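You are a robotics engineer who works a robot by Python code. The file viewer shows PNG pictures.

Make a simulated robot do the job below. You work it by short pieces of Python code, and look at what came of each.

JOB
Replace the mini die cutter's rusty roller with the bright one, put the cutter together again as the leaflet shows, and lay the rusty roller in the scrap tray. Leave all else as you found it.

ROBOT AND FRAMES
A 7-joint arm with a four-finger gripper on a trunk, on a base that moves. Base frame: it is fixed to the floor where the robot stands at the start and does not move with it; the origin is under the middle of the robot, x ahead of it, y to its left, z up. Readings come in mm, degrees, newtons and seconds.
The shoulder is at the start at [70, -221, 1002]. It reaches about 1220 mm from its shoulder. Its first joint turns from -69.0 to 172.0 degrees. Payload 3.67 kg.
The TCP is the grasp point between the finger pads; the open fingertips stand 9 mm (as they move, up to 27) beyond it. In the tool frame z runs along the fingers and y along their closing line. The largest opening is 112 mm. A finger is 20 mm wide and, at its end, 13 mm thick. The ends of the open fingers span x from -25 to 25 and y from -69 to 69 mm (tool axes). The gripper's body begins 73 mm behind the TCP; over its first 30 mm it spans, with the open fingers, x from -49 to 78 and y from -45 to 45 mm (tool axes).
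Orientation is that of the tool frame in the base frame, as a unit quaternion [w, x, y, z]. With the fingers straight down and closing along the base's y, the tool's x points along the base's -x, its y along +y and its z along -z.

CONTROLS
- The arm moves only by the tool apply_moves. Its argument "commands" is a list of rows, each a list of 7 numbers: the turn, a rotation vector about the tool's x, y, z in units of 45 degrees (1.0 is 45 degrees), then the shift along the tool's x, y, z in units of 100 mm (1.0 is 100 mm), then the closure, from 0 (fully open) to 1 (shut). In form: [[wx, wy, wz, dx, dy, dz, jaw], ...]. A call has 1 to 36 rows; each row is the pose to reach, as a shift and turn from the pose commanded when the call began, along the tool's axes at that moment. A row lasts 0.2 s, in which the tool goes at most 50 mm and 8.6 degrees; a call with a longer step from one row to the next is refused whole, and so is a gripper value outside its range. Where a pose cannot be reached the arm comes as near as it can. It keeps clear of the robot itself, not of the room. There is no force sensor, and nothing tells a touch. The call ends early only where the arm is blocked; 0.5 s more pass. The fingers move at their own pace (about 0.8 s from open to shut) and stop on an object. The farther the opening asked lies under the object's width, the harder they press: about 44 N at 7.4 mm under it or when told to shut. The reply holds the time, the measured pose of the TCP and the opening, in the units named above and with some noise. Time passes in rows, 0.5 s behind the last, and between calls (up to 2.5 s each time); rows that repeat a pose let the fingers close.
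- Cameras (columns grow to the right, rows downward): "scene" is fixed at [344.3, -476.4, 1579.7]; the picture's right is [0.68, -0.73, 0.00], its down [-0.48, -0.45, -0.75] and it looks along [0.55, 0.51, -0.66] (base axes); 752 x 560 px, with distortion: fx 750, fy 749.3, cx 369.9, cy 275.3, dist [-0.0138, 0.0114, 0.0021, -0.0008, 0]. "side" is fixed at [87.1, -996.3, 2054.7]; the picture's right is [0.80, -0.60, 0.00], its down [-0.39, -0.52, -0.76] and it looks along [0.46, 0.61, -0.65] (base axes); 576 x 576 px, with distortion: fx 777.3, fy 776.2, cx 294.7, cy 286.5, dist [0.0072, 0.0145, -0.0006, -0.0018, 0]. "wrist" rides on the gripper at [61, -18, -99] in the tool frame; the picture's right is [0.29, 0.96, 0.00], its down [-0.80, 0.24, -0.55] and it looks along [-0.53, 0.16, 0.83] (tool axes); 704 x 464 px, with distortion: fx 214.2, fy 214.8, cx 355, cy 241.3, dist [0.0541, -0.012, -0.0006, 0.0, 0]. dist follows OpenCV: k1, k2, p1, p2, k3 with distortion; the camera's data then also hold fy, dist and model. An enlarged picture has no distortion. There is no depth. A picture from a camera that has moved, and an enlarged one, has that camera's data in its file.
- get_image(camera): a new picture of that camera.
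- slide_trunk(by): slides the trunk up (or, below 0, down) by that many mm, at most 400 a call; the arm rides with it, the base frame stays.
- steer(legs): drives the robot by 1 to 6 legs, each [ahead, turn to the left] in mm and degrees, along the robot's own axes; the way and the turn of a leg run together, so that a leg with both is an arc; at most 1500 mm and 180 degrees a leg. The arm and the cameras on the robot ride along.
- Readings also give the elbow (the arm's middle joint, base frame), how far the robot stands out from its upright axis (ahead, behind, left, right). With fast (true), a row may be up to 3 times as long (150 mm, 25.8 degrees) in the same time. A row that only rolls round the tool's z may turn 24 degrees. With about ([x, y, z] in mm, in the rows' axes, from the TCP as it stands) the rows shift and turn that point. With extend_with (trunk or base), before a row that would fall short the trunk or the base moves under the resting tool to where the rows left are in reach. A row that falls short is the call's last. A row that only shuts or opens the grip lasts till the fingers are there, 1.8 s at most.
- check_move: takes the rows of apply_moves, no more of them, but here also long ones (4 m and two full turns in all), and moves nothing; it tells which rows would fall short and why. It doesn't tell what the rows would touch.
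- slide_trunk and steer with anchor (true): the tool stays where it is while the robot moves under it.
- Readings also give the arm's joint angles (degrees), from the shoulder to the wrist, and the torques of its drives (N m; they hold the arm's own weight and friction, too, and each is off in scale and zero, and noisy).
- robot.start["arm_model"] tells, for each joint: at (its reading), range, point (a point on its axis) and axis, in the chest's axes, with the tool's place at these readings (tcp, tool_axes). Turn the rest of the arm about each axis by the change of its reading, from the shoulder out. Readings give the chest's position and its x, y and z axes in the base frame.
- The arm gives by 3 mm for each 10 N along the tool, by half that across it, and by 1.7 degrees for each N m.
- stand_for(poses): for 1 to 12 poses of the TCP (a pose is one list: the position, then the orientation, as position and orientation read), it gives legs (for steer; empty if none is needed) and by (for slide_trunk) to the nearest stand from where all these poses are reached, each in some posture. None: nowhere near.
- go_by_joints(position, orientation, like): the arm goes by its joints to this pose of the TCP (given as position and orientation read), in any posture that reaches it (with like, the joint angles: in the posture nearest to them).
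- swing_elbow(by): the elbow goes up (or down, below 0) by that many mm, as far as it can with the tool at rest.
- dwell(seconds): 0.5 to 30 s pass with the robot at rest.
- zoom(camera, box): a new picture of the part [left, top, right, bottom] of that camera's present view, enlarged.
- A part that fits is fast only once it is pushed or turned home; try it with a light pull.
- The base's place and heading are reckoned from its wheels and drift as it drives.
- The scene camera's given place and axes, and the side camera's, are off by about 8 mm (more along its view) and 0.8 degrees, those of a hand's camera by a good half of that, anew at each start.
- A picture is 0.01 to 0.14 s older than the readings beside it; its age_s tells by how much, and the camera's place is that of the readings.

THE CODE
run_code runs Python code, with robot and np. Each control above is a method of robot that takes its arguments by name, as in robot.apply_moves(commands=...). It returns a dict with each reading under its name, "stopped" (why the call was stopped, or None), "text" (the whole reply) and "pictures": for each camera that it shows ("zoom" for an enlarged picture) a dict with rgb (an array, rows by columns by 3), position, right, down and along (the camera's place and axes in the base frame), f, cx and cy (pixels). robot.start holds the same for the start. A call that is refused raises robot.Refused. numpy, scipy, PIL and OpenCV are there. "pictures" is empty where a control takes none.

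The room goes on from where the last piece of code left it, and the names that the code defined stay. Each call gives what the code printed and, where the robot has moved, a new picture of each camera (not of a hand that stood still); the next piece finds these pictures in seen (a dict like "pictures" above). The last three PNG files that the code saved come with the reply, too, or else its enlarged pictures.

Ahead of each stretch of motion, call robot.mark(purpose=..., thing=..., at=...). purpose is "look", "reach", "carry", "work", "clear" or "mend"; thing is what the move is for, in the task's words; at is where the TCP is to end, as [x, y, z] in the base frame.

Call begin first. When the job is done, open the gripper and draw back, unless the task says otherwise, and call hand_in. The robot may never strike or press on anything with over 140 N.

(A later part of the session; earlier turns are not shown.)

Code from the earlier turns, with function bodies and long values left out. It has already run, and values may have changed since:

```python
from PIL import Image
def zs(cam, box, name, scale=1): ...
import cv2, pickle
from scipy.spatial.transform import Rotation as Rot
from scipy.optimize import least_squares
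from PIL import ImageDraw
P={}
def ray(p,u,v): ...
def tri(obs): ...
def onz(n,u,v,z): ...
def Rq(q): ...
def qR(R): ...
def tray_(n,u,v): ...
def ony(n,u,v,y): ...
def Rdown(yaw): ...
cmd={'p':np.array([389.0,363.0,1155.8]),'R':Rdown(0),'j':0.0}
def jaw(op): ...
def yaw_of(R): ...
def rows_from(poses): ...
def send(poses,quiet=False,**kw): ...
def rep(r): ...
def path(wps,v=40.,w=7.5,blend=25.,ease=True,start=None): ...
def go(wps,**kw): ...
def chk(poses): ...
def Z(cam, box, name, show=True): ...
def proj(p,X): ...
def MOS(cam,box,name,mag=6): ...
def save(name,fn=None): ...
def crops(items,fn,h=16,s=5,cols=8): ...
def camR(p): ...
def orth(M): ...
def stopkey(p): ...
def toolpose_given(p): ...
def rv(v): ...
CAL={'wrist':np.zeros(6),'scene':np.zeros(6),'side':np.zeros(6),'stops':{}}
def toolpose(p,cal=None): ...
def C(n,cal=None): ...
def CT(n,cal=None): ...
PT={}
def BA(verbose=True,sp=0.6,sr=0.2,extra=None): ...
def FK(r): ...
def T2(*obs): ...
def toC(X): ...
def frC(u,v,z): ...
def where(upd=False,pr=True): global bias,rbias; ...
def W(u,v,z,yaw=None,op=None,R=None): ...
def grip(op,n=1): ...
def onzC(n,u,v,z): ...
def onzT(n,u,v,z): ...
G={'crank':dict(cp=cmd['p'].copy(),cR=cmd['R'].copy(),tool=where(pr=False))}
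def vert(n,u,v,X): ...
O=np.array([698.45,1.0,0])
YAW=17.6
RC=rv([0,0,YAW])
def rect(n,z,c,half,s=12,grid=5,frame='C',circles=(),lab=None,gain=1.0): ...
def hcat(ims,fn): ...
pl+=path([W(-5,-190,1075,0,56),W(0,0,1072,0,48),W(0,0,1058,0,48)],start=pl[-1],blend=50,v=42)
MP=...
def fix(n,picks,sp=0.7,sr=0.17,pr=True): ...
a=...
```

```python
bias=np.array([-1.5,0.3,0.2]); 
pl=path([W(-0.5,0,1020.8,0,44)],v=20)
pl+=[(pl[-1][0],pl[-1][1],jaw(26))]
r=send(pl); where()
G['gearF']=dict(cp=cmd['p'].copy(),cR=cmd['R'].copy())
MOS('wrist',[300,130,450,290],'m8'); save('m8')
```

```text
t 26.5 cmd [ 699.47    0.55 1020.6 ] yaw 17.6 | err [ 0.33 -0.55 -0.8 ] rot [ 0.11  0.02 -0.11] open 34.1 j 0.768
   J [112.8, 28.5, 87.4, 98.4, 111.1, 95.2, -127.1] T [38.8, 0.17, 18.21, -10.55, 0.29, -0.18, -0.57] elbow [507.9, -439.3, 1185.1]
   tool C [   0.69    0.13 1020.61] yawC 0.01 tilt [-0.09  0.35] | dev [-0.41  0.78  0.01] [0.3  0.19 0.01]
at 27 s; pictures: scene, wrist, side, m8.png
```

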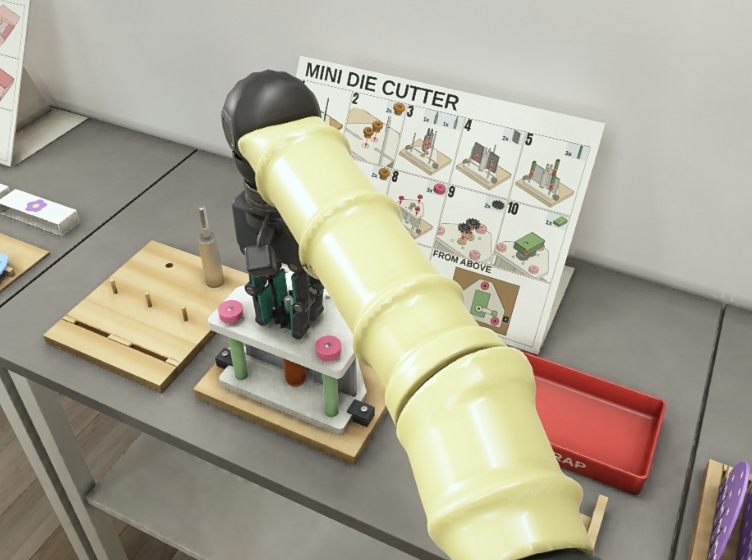

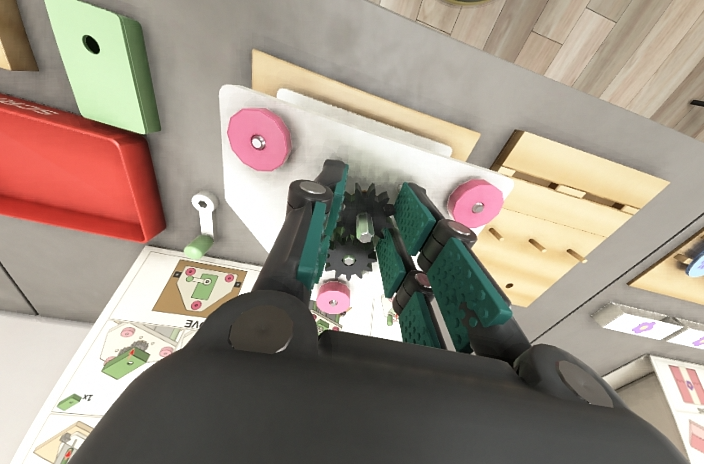

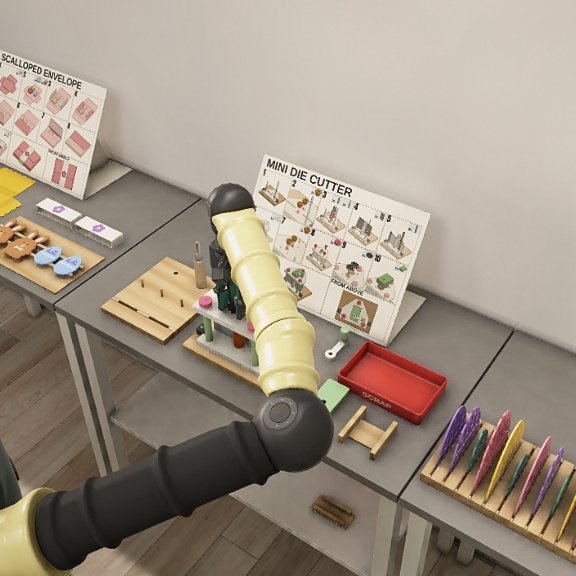

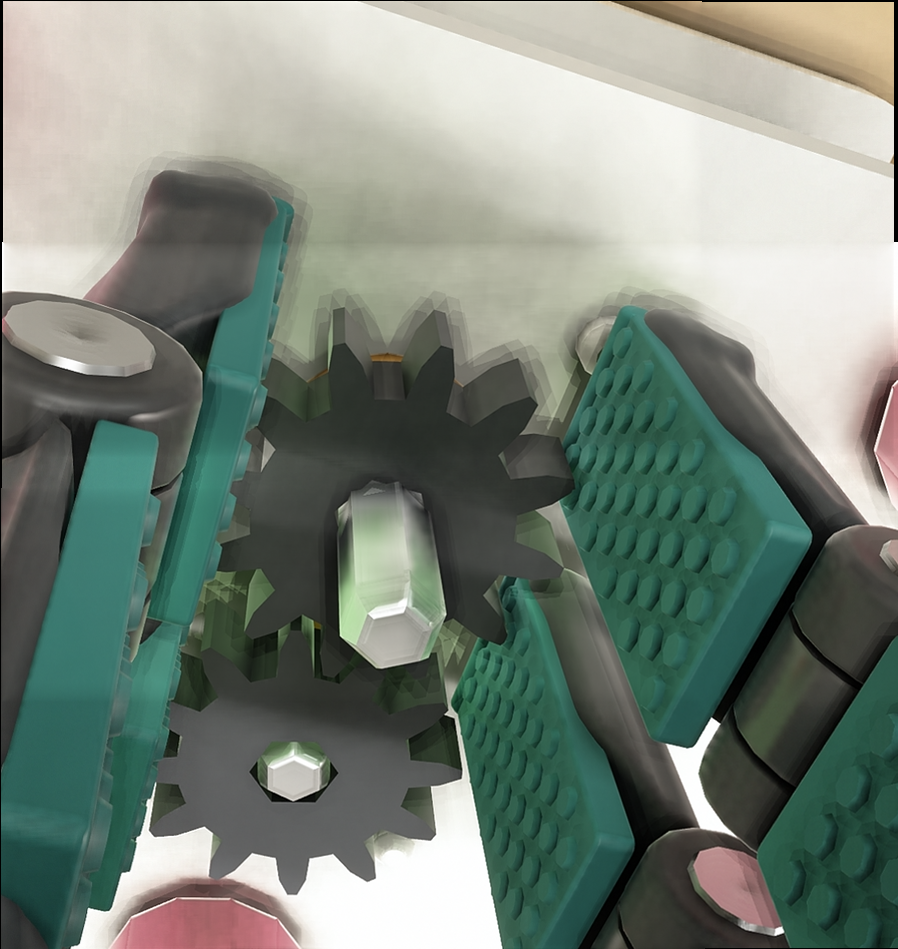

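```python
robot.mark(purpose='work',thing='front gear',at=list(cmd['p']+[0,0,42]))
r=go([(cmd['p']+[0,0,42],None,None)],v=12); where()
MOS('wrist',[300,130,450,290],'m9');Z('scene',[225,245,350,338],'s12')
hcat([rect('m8',18.6,(0,0),(26,26),s=12,frame='T',gain=1.6),rect('m9',18.6,(0,0),(26,26),s=12,frame='T',gain=1.6)],'a.png')
```

```text
t 27.8 cmd [ 699.47    0.55 1062.6 ] yaw 17.6 | err [ 0.73 -1.45  1.5 ] rot [ 0.11  0.02 -0.11] open 34.1 j 0.768
   J [115.2, 27.8, 88.6, 96.0, 113.4, 97.7, -128.0] T [38.42, -0.74, 17.16, -10.55, 0.31, -0.09, -0.51] elbow [501.6, -432.0, 1202.7]
   tool C [   0.45   -0.29 1062.33] yawC 0.10 tilt [-0.08  0.06] | dev [-0.51  0.31 -0.27] [0.03 0.1  0.1 ]
at 28 s; pictures: scene, wrist, side, s12.png, a.png
```

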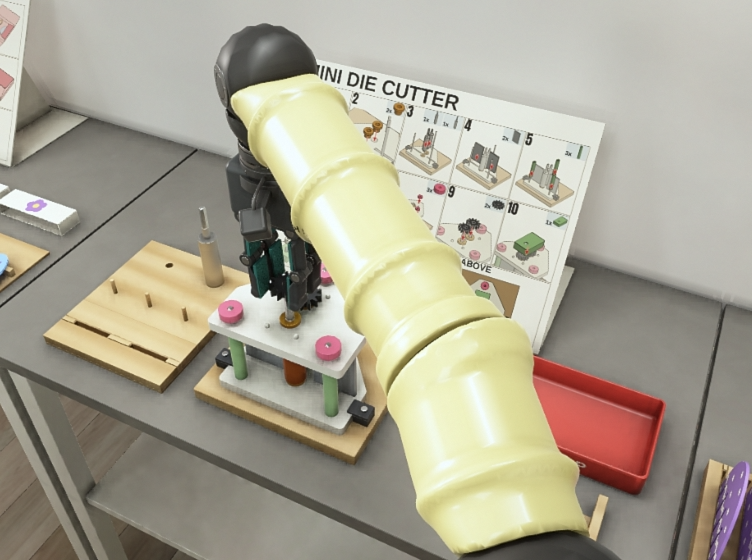

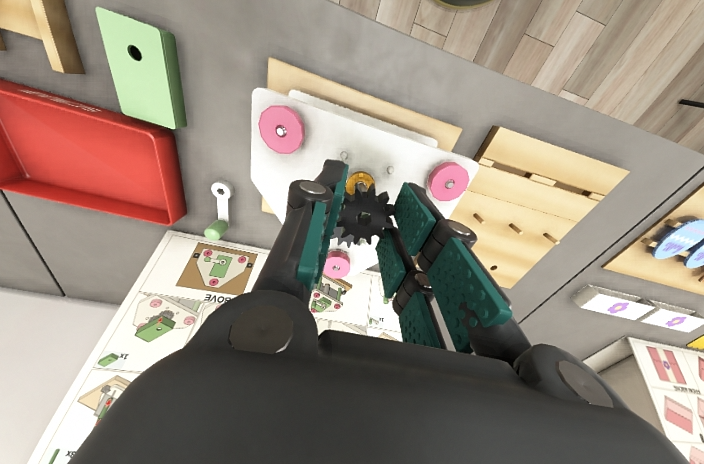

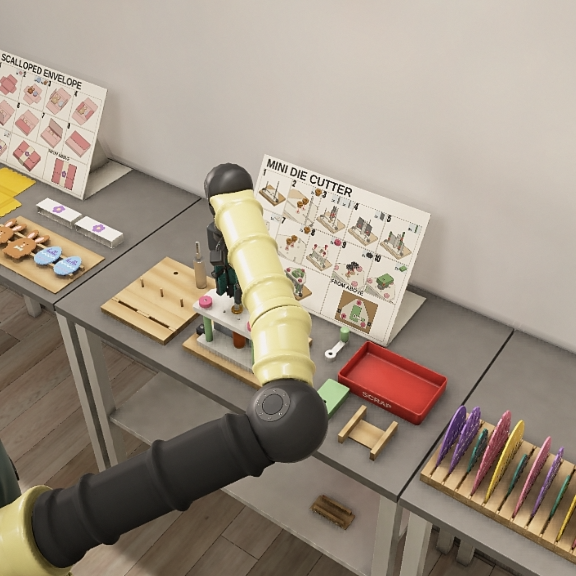

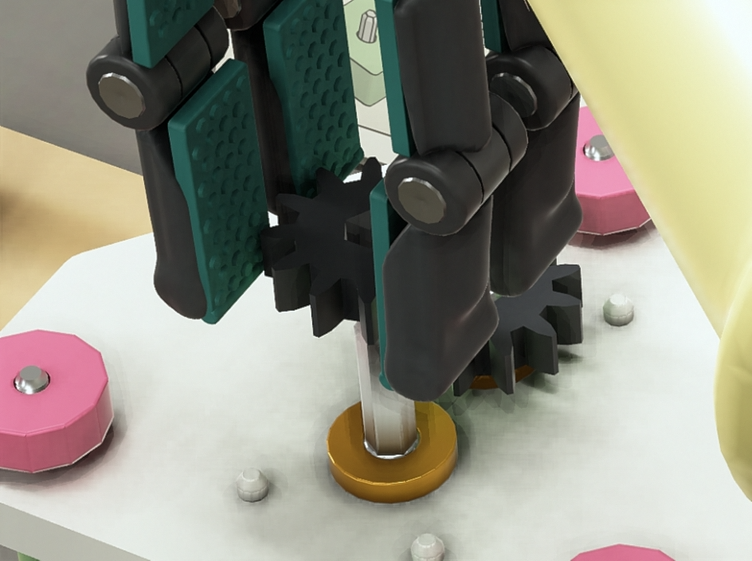

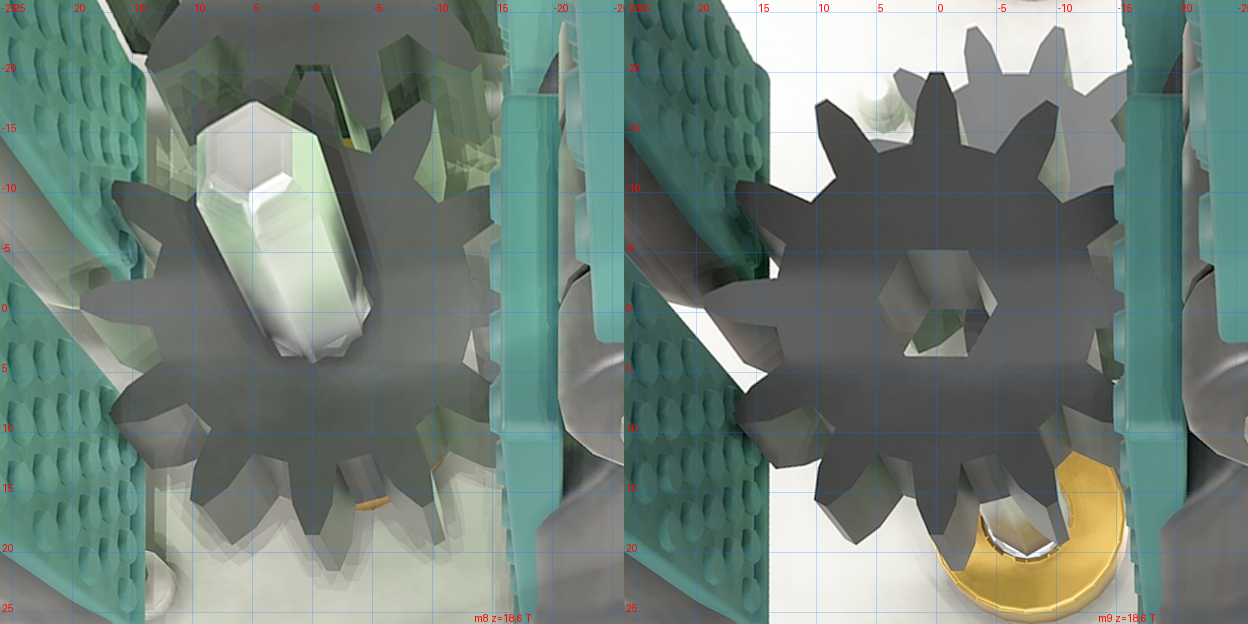

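```python
def park(u,v,z,yaw,thing,ztop=None,via=None,v_=42):
    c=toC(cmd['p']+bias); zt=ztop or c[2]
    d=np.array([u-c[0],v-c[1]]); d=d/np.linalg.norm(d)
    pl=path((via or [])+[W(u-d[0]*8,v-d[1]*8,zt,yaw),W(u,v,z+75,yaw),W(u,v,z+10,yaw)],v=v_,blend=45)
    pl+=path([W(u,v,z,yaw)],v=7,start=pl[-1],ease=False)
    t=chk(pl)
    assert 'every row' in t, t
    robot.mark(purpose='carry',thing=thing,at=[float(x) for x in frC(u,v,z)])
    return send(pl)
def leave(op,thing,up=45):
    robot.mark(purpose='clear',thing=thing,at=[float(x) for x in cmd['p']+[0,0,up]])
    pl=grip(op)
    return pl+path([(cmd['p']+[0,0,up],None,None)],v=25,start=pl[0],ease=False)
bias=np.array([-1.2,0.0,0.3])
park(45,-163,888.6,0,'front gear'); where()
G['gearF'].update(park=(cmd['p'].copy(),cmd['R'].copy()))
MOS('scene',[245,270,345,345],'s13'); save('s13'); Z('wrist',[290,150,430,280],'w13')
```

```text
t 30.5 cmd [ 791.83 -140.76  888.3 ] yaw 17.6 | err [-1.23 -1.74 -0.3 ] rot [ 0.23  0.04 -0.11] open 34.1 j 0.768
   J [104.7, 38.3, 81.4, 94.4, 101.6, 89.7, -142.4] T [41.81, -1.68, 19.38, -7.53, 0.21, -0.16, -0.46] elbow [488.0, -514.4, 1103.8]
   tool C [  44.9  -164.    887.16] yawC -0.02 tilt [0.   0.16] | dev [-0.99 -0.98 -1.14] [ 0.16  0.05 -0.02]
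at 30 s; pictures: scene, wrist, side, s13.png, w13.png
```

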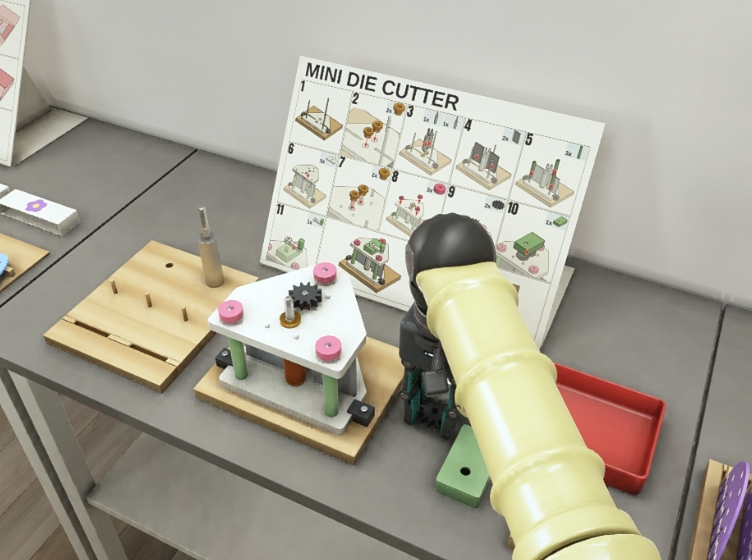

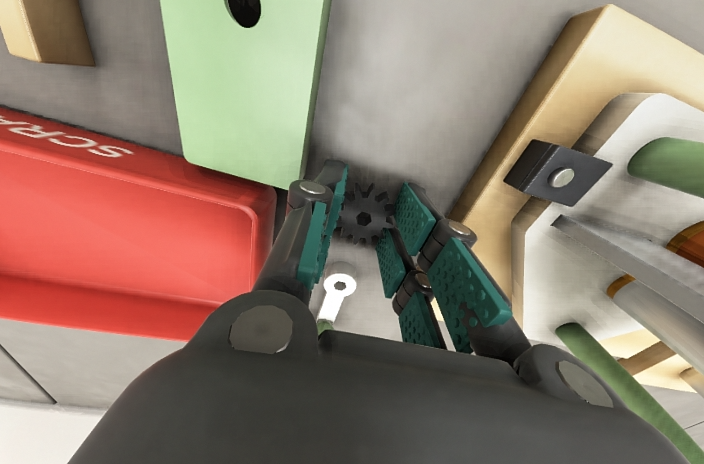

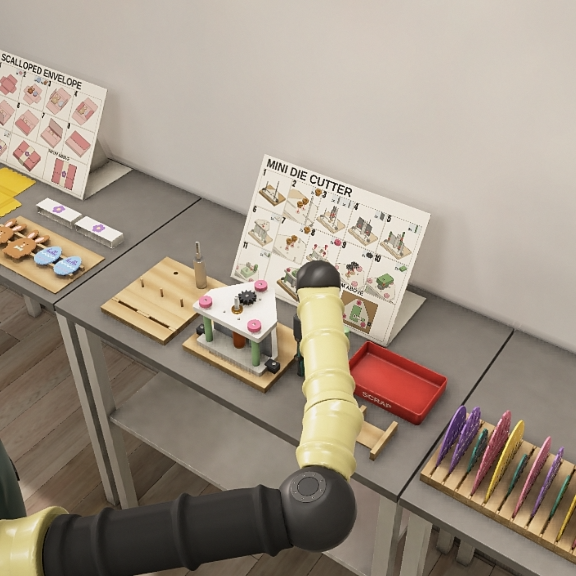

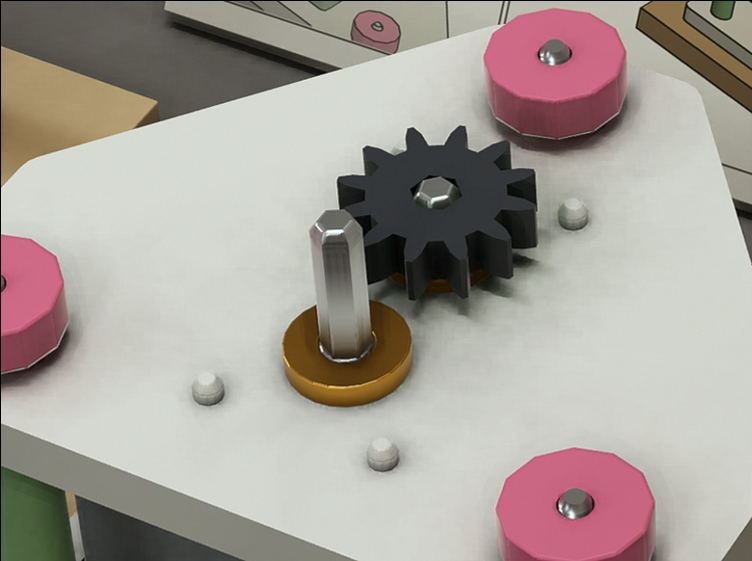

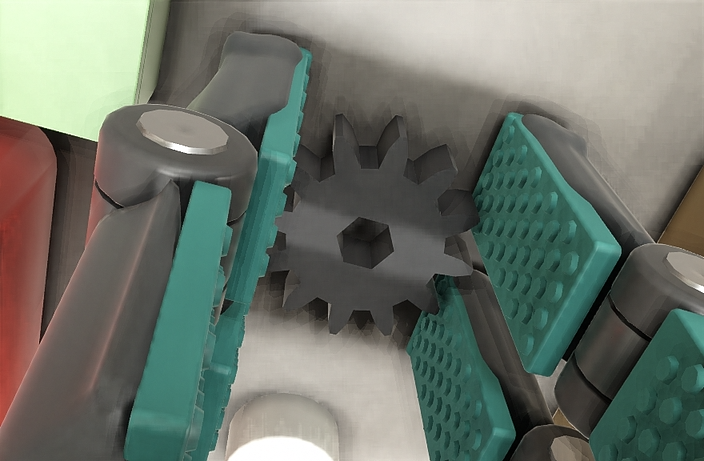

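```python
pl=leave(44,'front gear')
bias=np.array([-1.3,0.3,0.2])
pl+=path([W(42,-140,1070,-5),W(34,0,1068,-15),W(34,0,1035,-15)],start=pl[-1],blend=40,v=42)
pl+=path([W(34,0,1020.8,-15)],start=pl[-1],v=10,ease=False)
pl+=[(pl[-1][0],pl[-1][1],jaw(26))]
robot.mark(purpose='reach',thing='rear gear',at=list(frC(34,0,1020.8)))
r=send(pl); where()
G['gearB']=dict(cp=cmd['p'].copy(),cR=cmd['R'].copy())
MOS('wrist',[300,130,450,290],'m10')
hcat([rect('m10',18.6,(0,0),(36,30),s=12,frame='T',gain=1.6)],'a.png')
```

```text
t 34.8 cmd [ 732.16   10.98 1020.6 ] yaw 2.6 | err [-1.26 -0.18  0.1 ] rot [-0.12  0.11 -0.19] open 34.1 j 0.768
   J [113.6, 25.9, 85.1, 93.2, 111.5, 94.4, -115.2] T [39.8, 1.32, 17.44, -10.8, 0.26, -0.14, -0.52] elbow [514.2, -413.4, 1193.9]
   tool C [  33.02    0.42 1021.05] yawC -15.20 tilt [-0.14  0.13] | dev [-2.37  0.41  0.45] [ 0.08  0.17 -0.2 ]
at 35 s; pictures: scene, wrist, side, a.png
```

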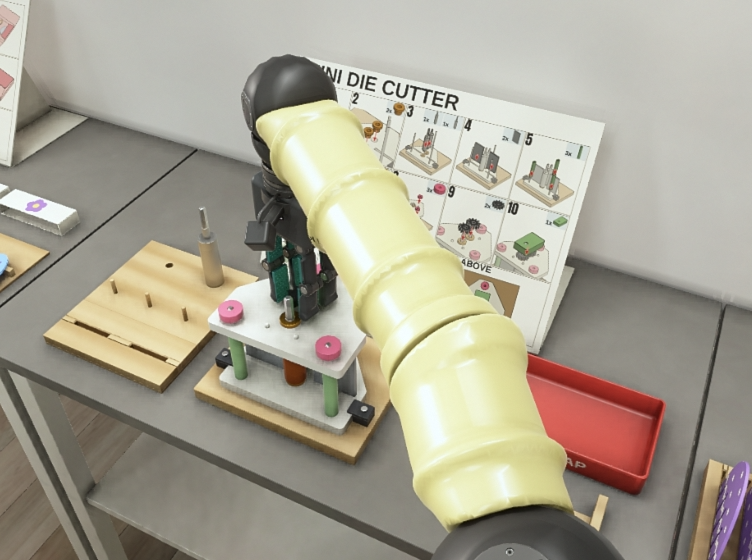

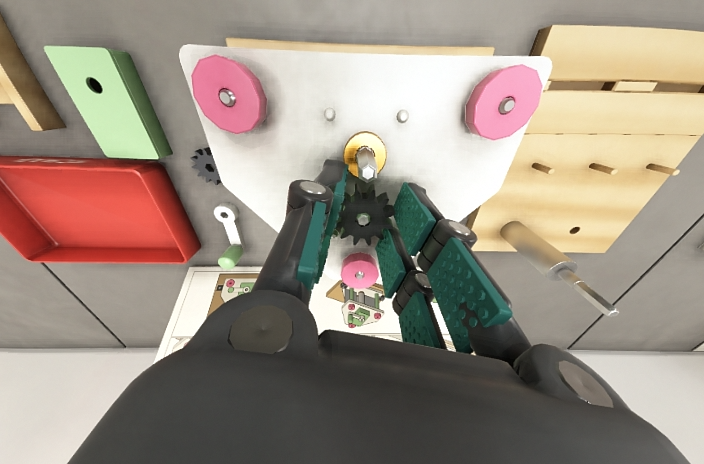

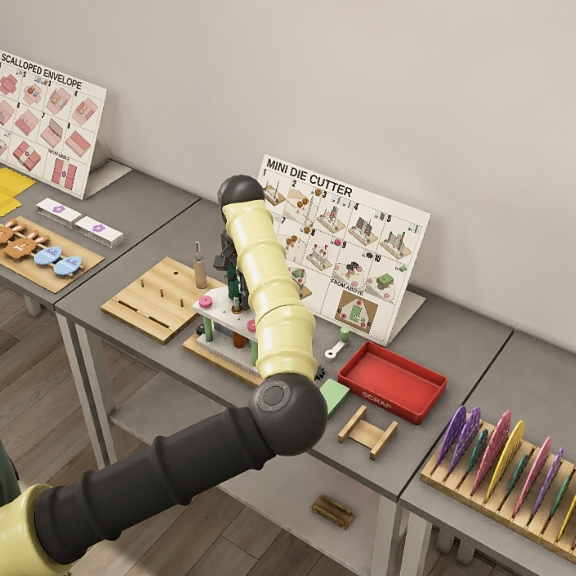

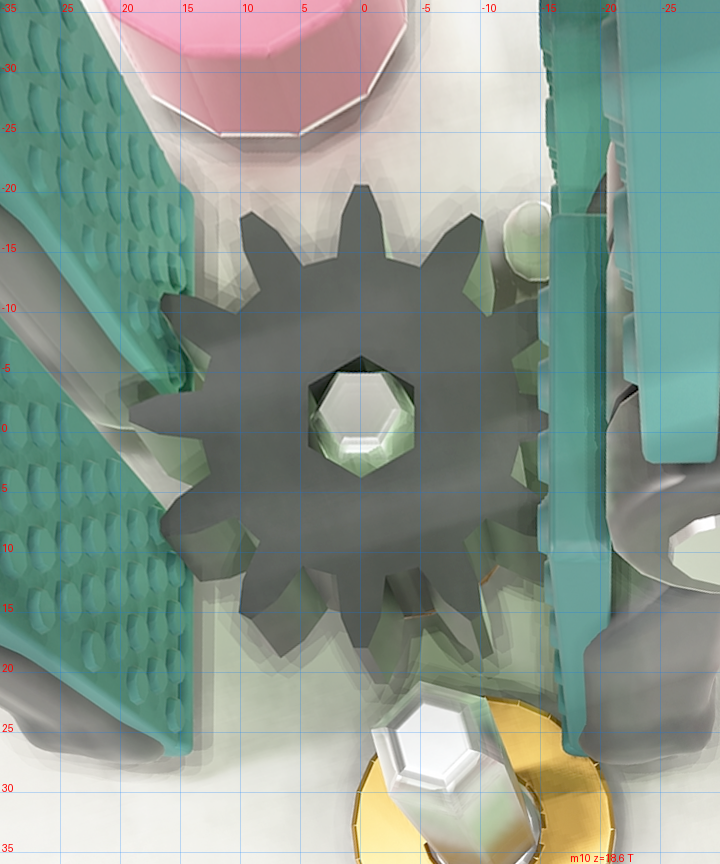

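```python
robot.mark(purpose='work',thing='rear gear',at=list(cmd['p']+[0,0,42]))
r=go([(cmd['p']+[0,0,16],None,None)],v=8,ease=False); 
Z('wrist',[290,150,430,280],'w14')
print(r['opening'])
```

```text
t 35.7 cmd [ 732.16   10.98 1036.6 ] yaw 2.6 | err [-0.26 -0.58 -0.5 ] rot [-0.01  0.23 -0.19] open 34.1 j 0.768
   J [114.4, 25.7, 85.5, 92.2, 112.4, 95.3, -115.6] T [40.87, -0.11, 17.94, -10.22, 0.28, -0.1, -0.47] elbow [510.6, -415.9, 1200.4]
34.1
at 36 s; pictures: scene, wrist, side, w14.png
```

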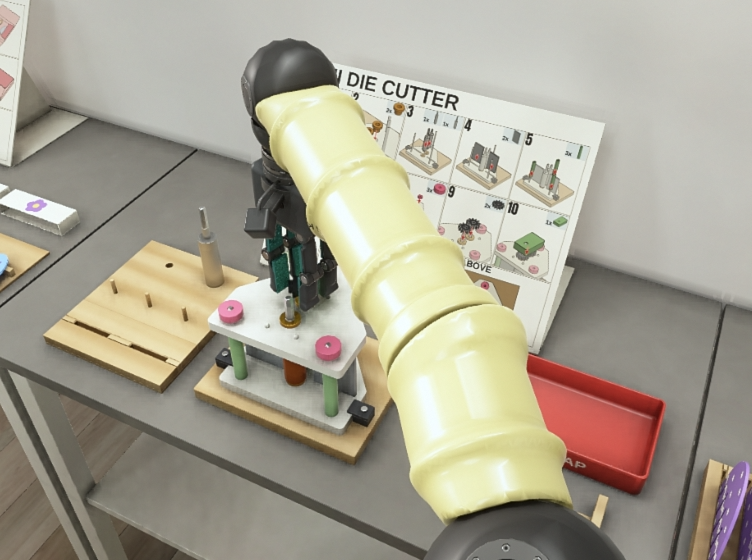

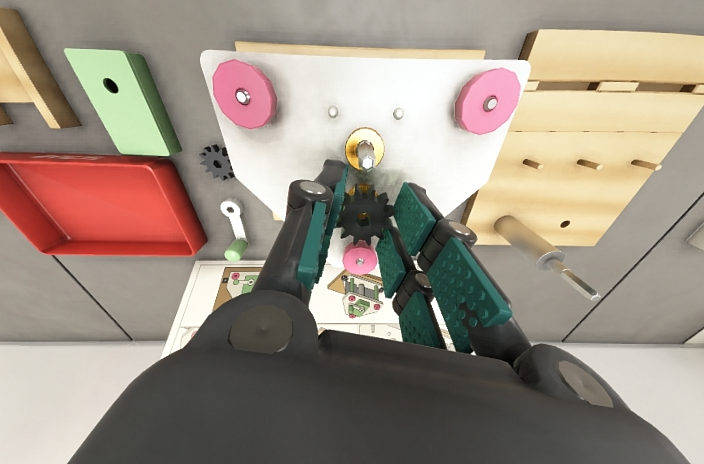

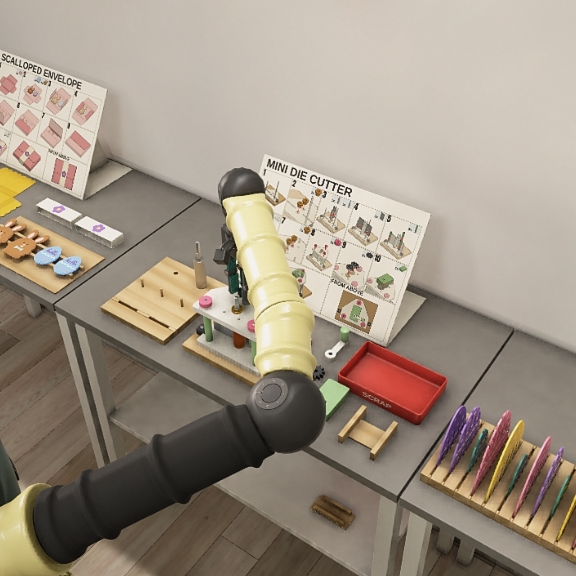

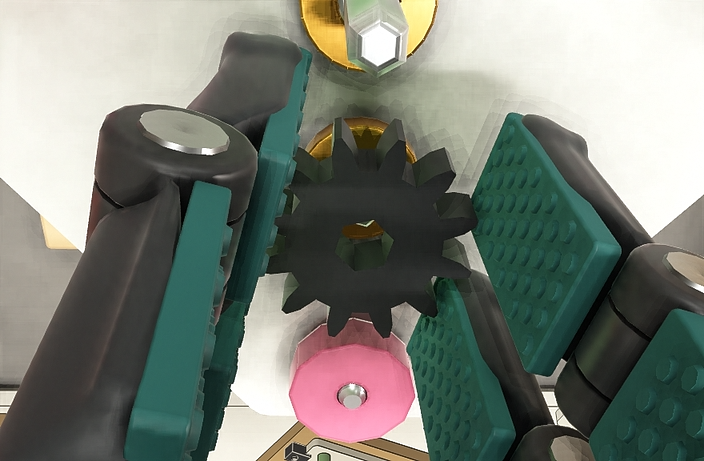

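```python
bias=np.array([-1.2,0.0,0.3])
park(-8,-163,888.6,0,'rear gear',ztop=1062,via=[W(34,0,1064,-15)]); where()
G['gearB'].update(park=(cmd['p'].copy(),cmd['R'].copy()))
MOS('scene',[205,255,370,385],'s14'); save('s14')
hcat([rect('s14',991.8,(17,0),(45,35),s=12,gain=1.3)],'a.png')
```

```text
t 38.6 cmd [ 741.31 -156.79  888.3 ] yaw 17.6 | err [ 1.09 -1.51  0.8 ] rot [ 0.26 -0.19 -0.22] open 34.1 j 0.768
   J [104.7, 43.1, 82.7, 102.6, 101.1, 90.2, -138.6] T [38.06, -3.1, 18.64, -7.44, 0.24, -0.08, -0.45] elbow [463.3, -551.3, 1101.7]
   tool C [  -6.73 -163.86  889.05] yawC -0.15 tilt [0.18 0.19] | dev [ 0.27 -0.43  0.75] [ 0.24 -0.11 -0.15]
at 39 s; pictures: scene, wrist, side, s14.png, a.png
```

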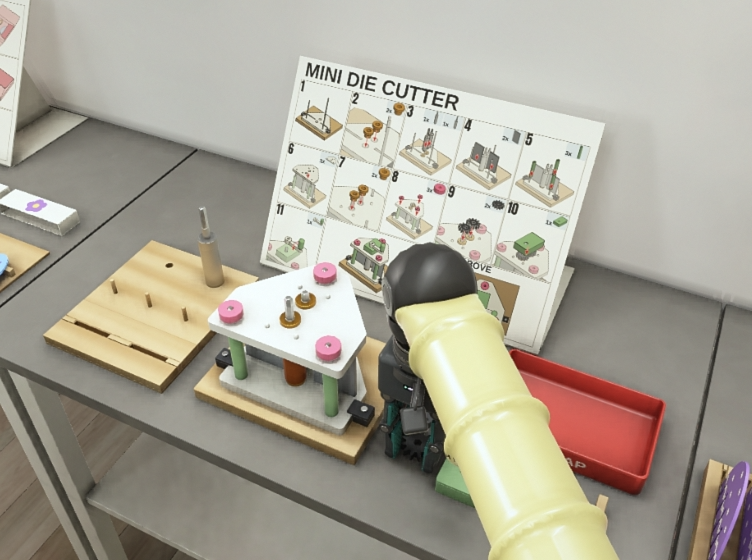

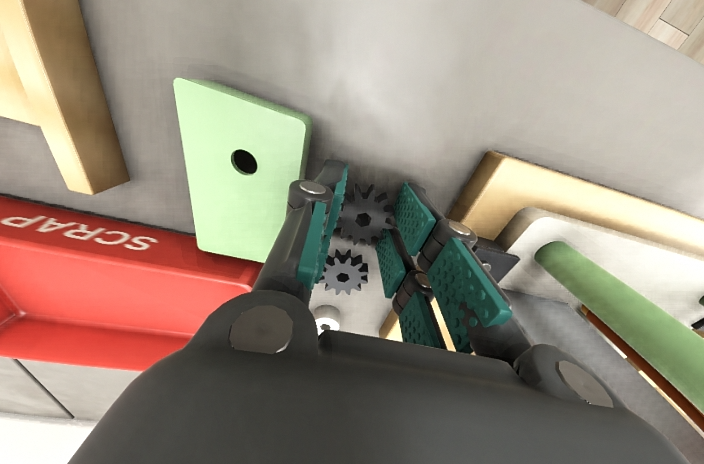

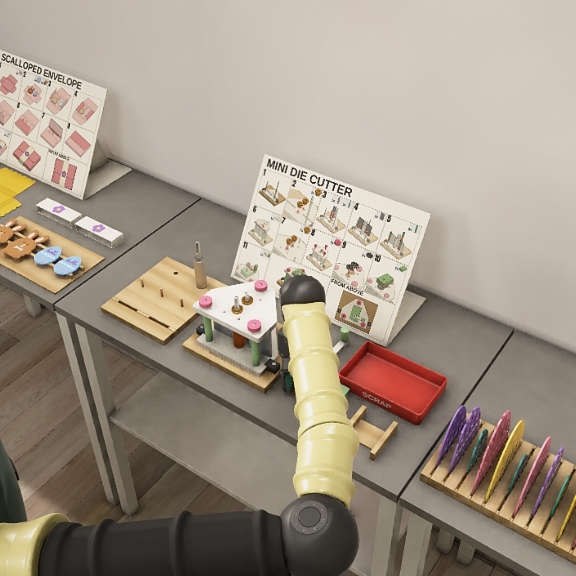

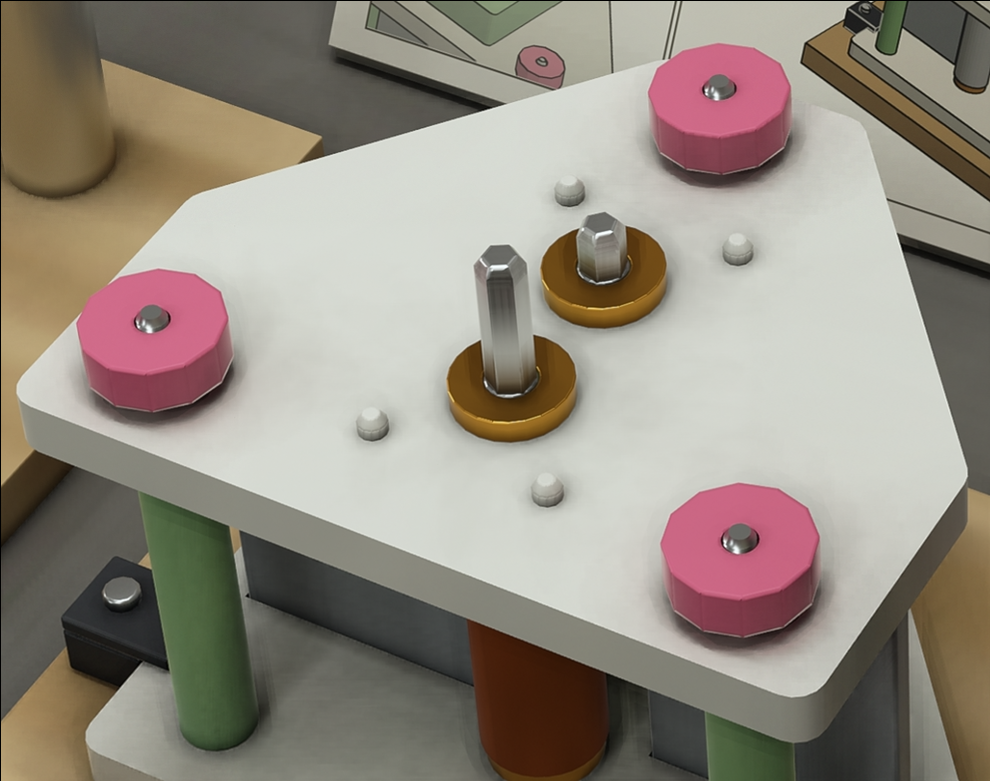

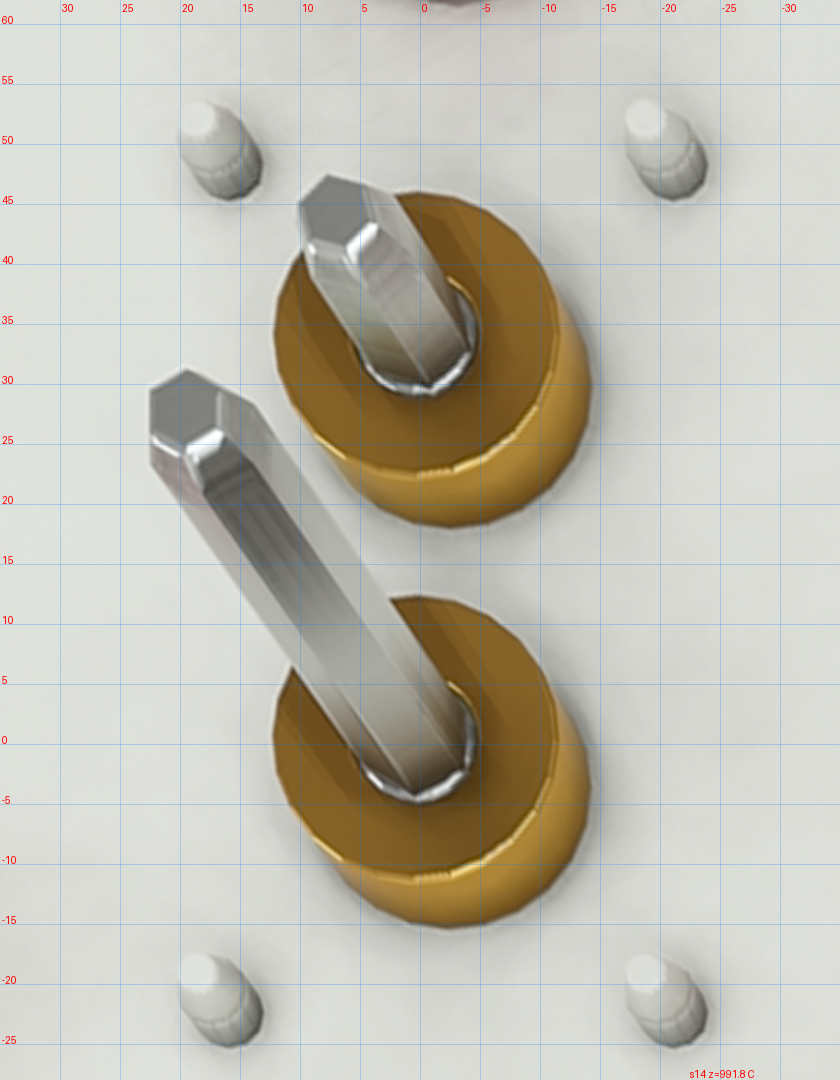

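```python
for z in (999,1000,1001):
    a=onzC('s14',661,548,z);b=onzC('s14',820,535,z); print(z,(a+b)/2,np.linalg.norm(a-b), (onzC('s14',741,483,z)+onzC('s14',740,597,z))/2)
a=onz(C('s14'),740,597,1000); print('nut bottom',vert('s14',740,637,a))
a=onz(C('s14'),795,697,987.5); print('plate corner',toC(a),'bottom',vert('s14',795,742,a))
hcat([rect('m7',1000,(-24,-62),18,s=12,circles=[(-24,-62,14.2)]),rect('m7',1000,(-24,62),18,s=12,circles=[(-24,62,14.2)]),rect('m7',1000,(80,0),18,s=12,circles=[(80,0,14.2)])],'a.png')
```

```text
999 [-22.64 -61.17 999.  ] 27.994883474458447 [-22.18 -60.9  999.  ]
1000 [ -23.45  -61.66 1000.  ] 27.94651984328422 [ -22.99  -61.39 1000.  ]
1001 [ -24.26  -62.15 1001.  ] 27.898156212110003 [ -23.8   -61.87 1001.  ]
nut bottom 989.7470412282354
plate corner [-41.38 -81.8  987.5 ] bottom 975.6910289235412
at 39 s; pictures: a.png
```

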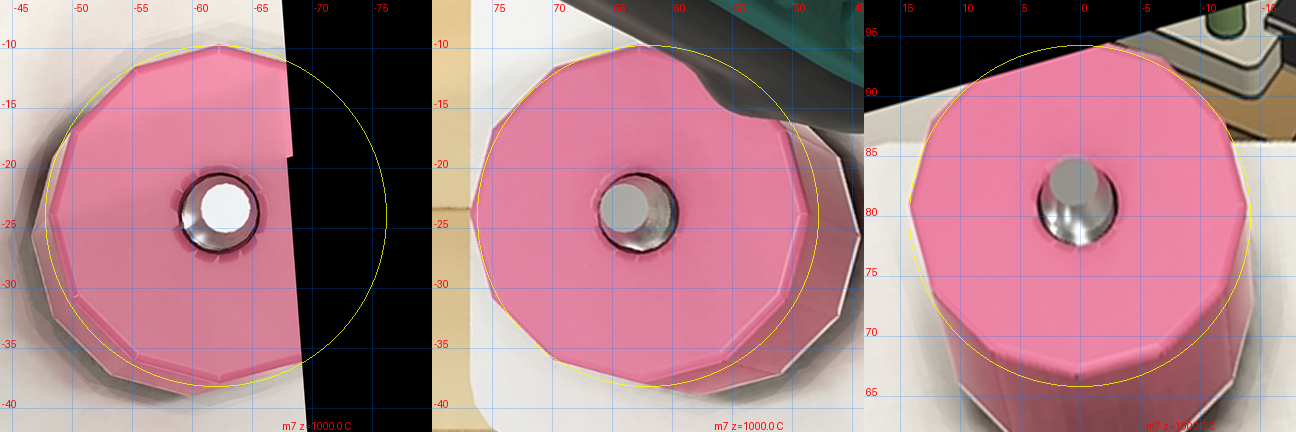

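```python
def rows_from(poses):
    rows=[]; prev=np.zeros(3)
    for p,R,j in poses:
        w=Rot.from_matrix(cmd['R'].T@R).as_rotvec(degrees=True); a=np.linalg.norm(w)
        if a>1e-6:
            w=min([w*(a+360*k)/a for k in (-2,-1,0,1)],key=lambda c:np.linalg.norm(c-prev))
        elif np.linalg.norm(prev)>180: w=prev/np.linalg.norm(prev)*360*round(np.linalg.norm(prev)/360)
        prev=w
        d=cmd['R'].T@(np.array(p)-cmd['p'])/100.0
        rows.append([float(x) for x in list(w/45.)+list(d)+[j]])
    return rows
CY={'y':0.0}
def ypath(wps,v=42.,w=22.,blend=40.,start=None,ease=True):
    """wps: (u,v,z,yaw,op) with unwrapped yaw; start=(pose,yaw)"""
    s,y0=start or ((cmd['p'],cmd['R'],cmd['j']),CY['y'])
    # scale yaw down so that slerp never wraps
    k=w/7.5
    pts=[(frC(u,vv,z)-bias,Rdown((y-y0)/k),None if op is None else jaw(op)) for u,vv,z,y,op in wps]
    pl=path(pts,v=v,w=7.5,blend=blend,ease=ease,start=(s[0],Rdown(0),s[2]))
    return [(p,Rdown(YAW+y0+yaw_of(R)*k),j) for p,R,j in pl]
pl=leave(44,'rear gear')
bias=np.array([-1.3,0.3,0.2])
pl+=ypath([(-8,-163,1000,0,44),(-12,-150,1068,-40,44),(-24,-62,1062,-230,42),(-24,-62,1045,-270,40)],start=(pl[-1],0))
print(len(pl),chk(pl))
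robot.mark(purpose='reach',thing='right thumb nut',at=list(frC(-24,-62,1018.3)))
try:
    r=send(pl); CY['y']=-270; where(); print(r['text'])
    MOS('wrist',[300,130,450,290],'m11'); save('m11')
except robot.Refused as e: print('refused',e)
```

```text
18 every row is in reach
refused row 6 steps farther than a row can; nothing moved
at 39 s; pictures: scene, wrist, side
```

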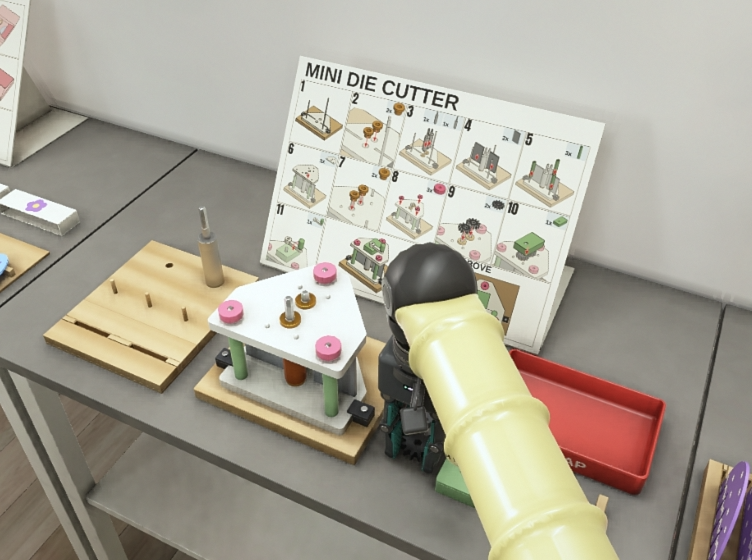

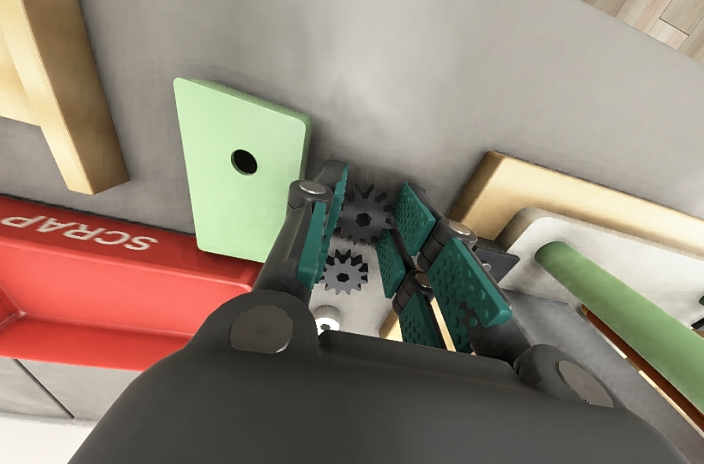

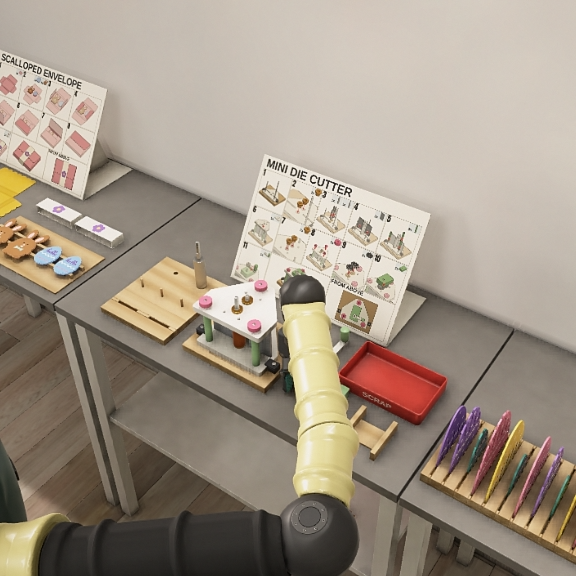

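```python
r=send(pl,fast=True); CY['y']=-270; where(); print(r['text'])
MOS('wrist',[300,130,450,290],'m11'); save('m11')
```

```text
t 43.1 cmd [ 695.62  -65.65 1044.8 ] yaw 107.6 | err [0.68 0.25 1.3 ] rot [ 0.    0.   -0.03] open 39.5 j 0.643
   J [142.0, 25.5, 50.2, 100.4, 134.4, 74.9, 124.2] T [32.72, -2.49, 13.06, -16.64, 0.15, -0.17, -0.51] elbow [387.4, -419.9, 1367.5]
   tool C [ -22.48  -63.25 1045.84] yawC 90.17 tilt [-0.05  0.03] | dev [ 0.52 -0.43  1.04] [0.01 0.06 0.17]
clock: 43.1
position: [696.3, -65.4, 1046.1]
orientation: [0.0, 0.807, -0.591, 0.0]
opening: 39.5
joint angles: [142.0, 25.5, 50.2, 100.4, 134.4, 74.9, 124.2]
joint torques: [32.72, -2.49, 13.06, -16.64, 0.15, -0.17, -0.51]
elbow: [387.4, -419.9, 1367.5]
joints allow a turn about the tool's z of: [70.0, -310.0]
trunk travel left (down, up): [-450.0, 390.0]
robot x, y, heading: [0.1, -0.1, -0.1]
stands out: [757.0, 280.0, 300.0, 514.0]
chest position: [0.5, -0.4, 1001.7]
chest axes: [[1.0, 0.0, -0.0001], [0.0, 1.0, 0.0003], [0.0001, -0.0003, 1.0]]
at 43 s; pictures: scene, wrist, side, m11.png
```

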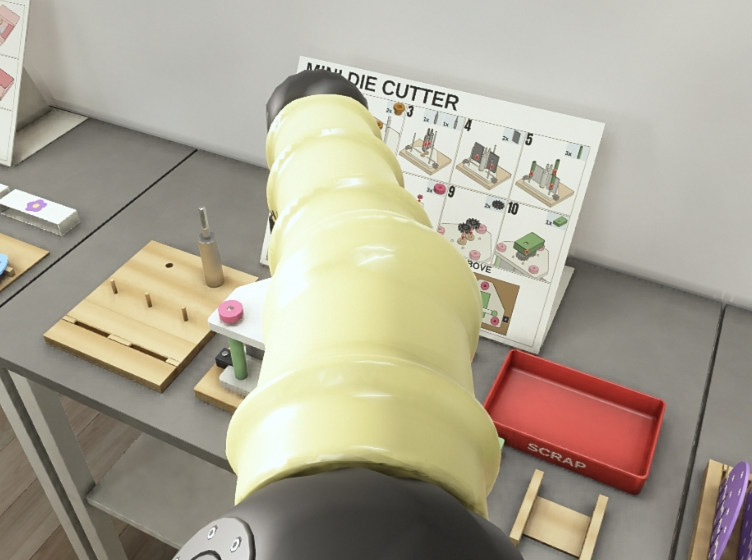

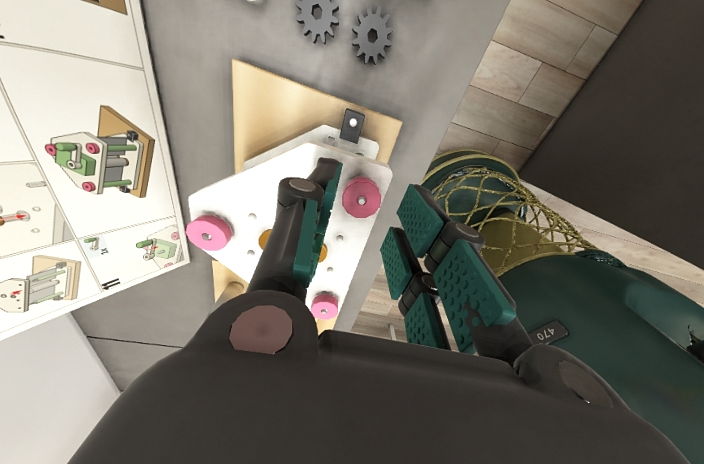

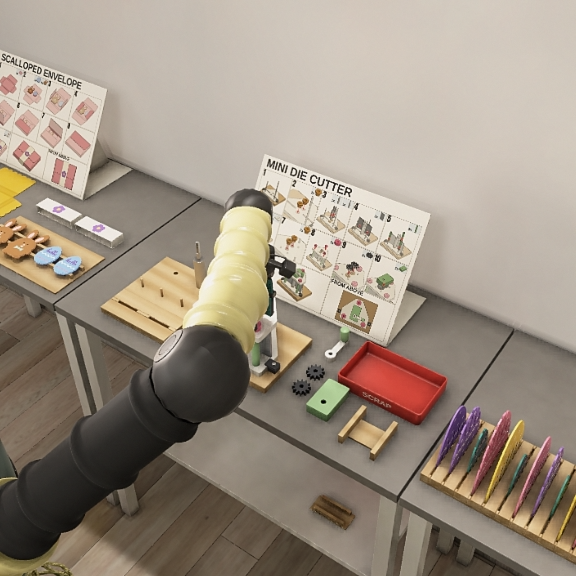

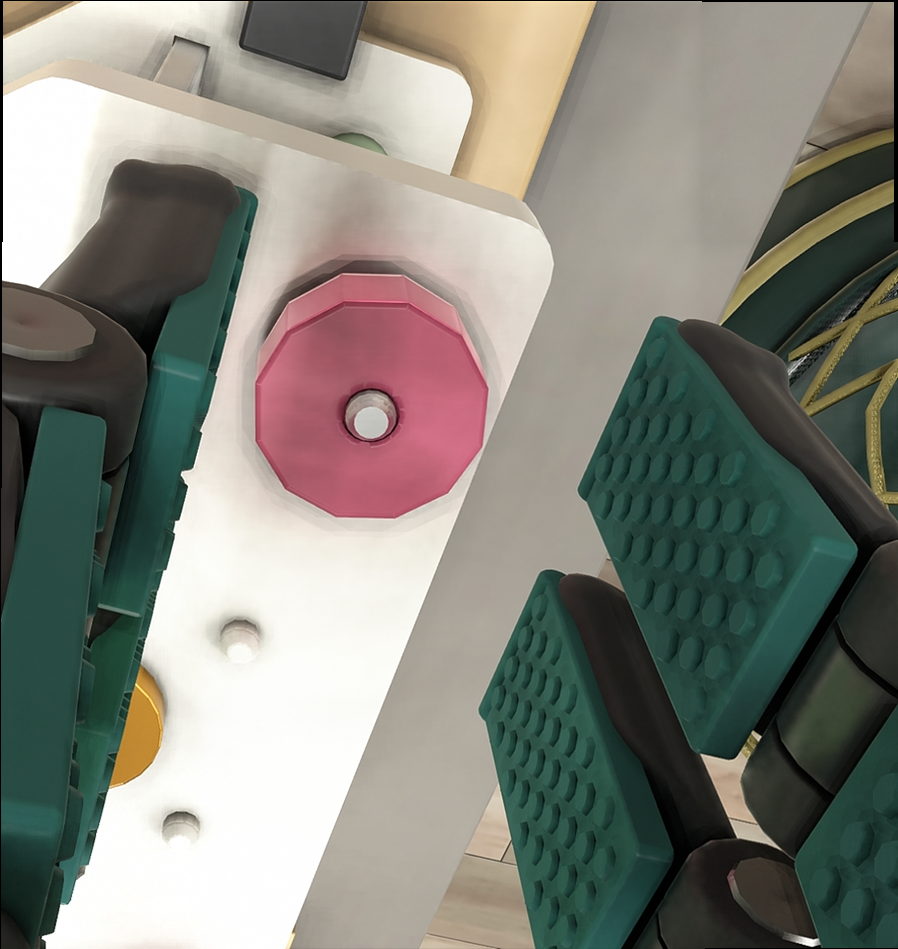

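```python
def FEAT(keys,name,mag=6):
    """sharp tiles around predicted features; returns items for crops"""
    p=dict(robot.get_image(camera='wrist')['pictures']['wrist']); p['cam']='wrist'
    it=[]
    for k in keys:
        X=MP[k] if isinstance(k,str) else k[1]; lab=k if isinstance(k,str) else k[0]
        u,v=proj(C(p),X)[0]
        if not(0<u<704 and 0<v<464): print('out',lab); continue
        w,h=704/mag,464/mag; x=np.clip(u-w/2,0,704-w); y=np.clip(v-h/2,0,464-h)
        n=f'{name}_{lab}'; Z('wrist',[x,y,x+w,y+h],n,False)
        it.append((lab,n)+tuple(np.round(proj(C(n),X)[0])))
    return it
it=FEAT(['nutR','nutL','nutB','bFR'],'f1'); print(it); crops(it,'a.png',h=30,s=5,cols=4)
```

```text
[('nutR', 'f1_nutR', np.float64(352.0), np.float64(229.0)), ('nutL', 'f1_nutL', np.float64(351.0), np.float64(233.0)), ('nutB', 'f1_nutB', np.float64(346.0), np.float64(231.0)), ('bFR', 'f1_bFR', np.float64(353.0), np.float64(227.0))]
at 43 s; pictures: a.png
```

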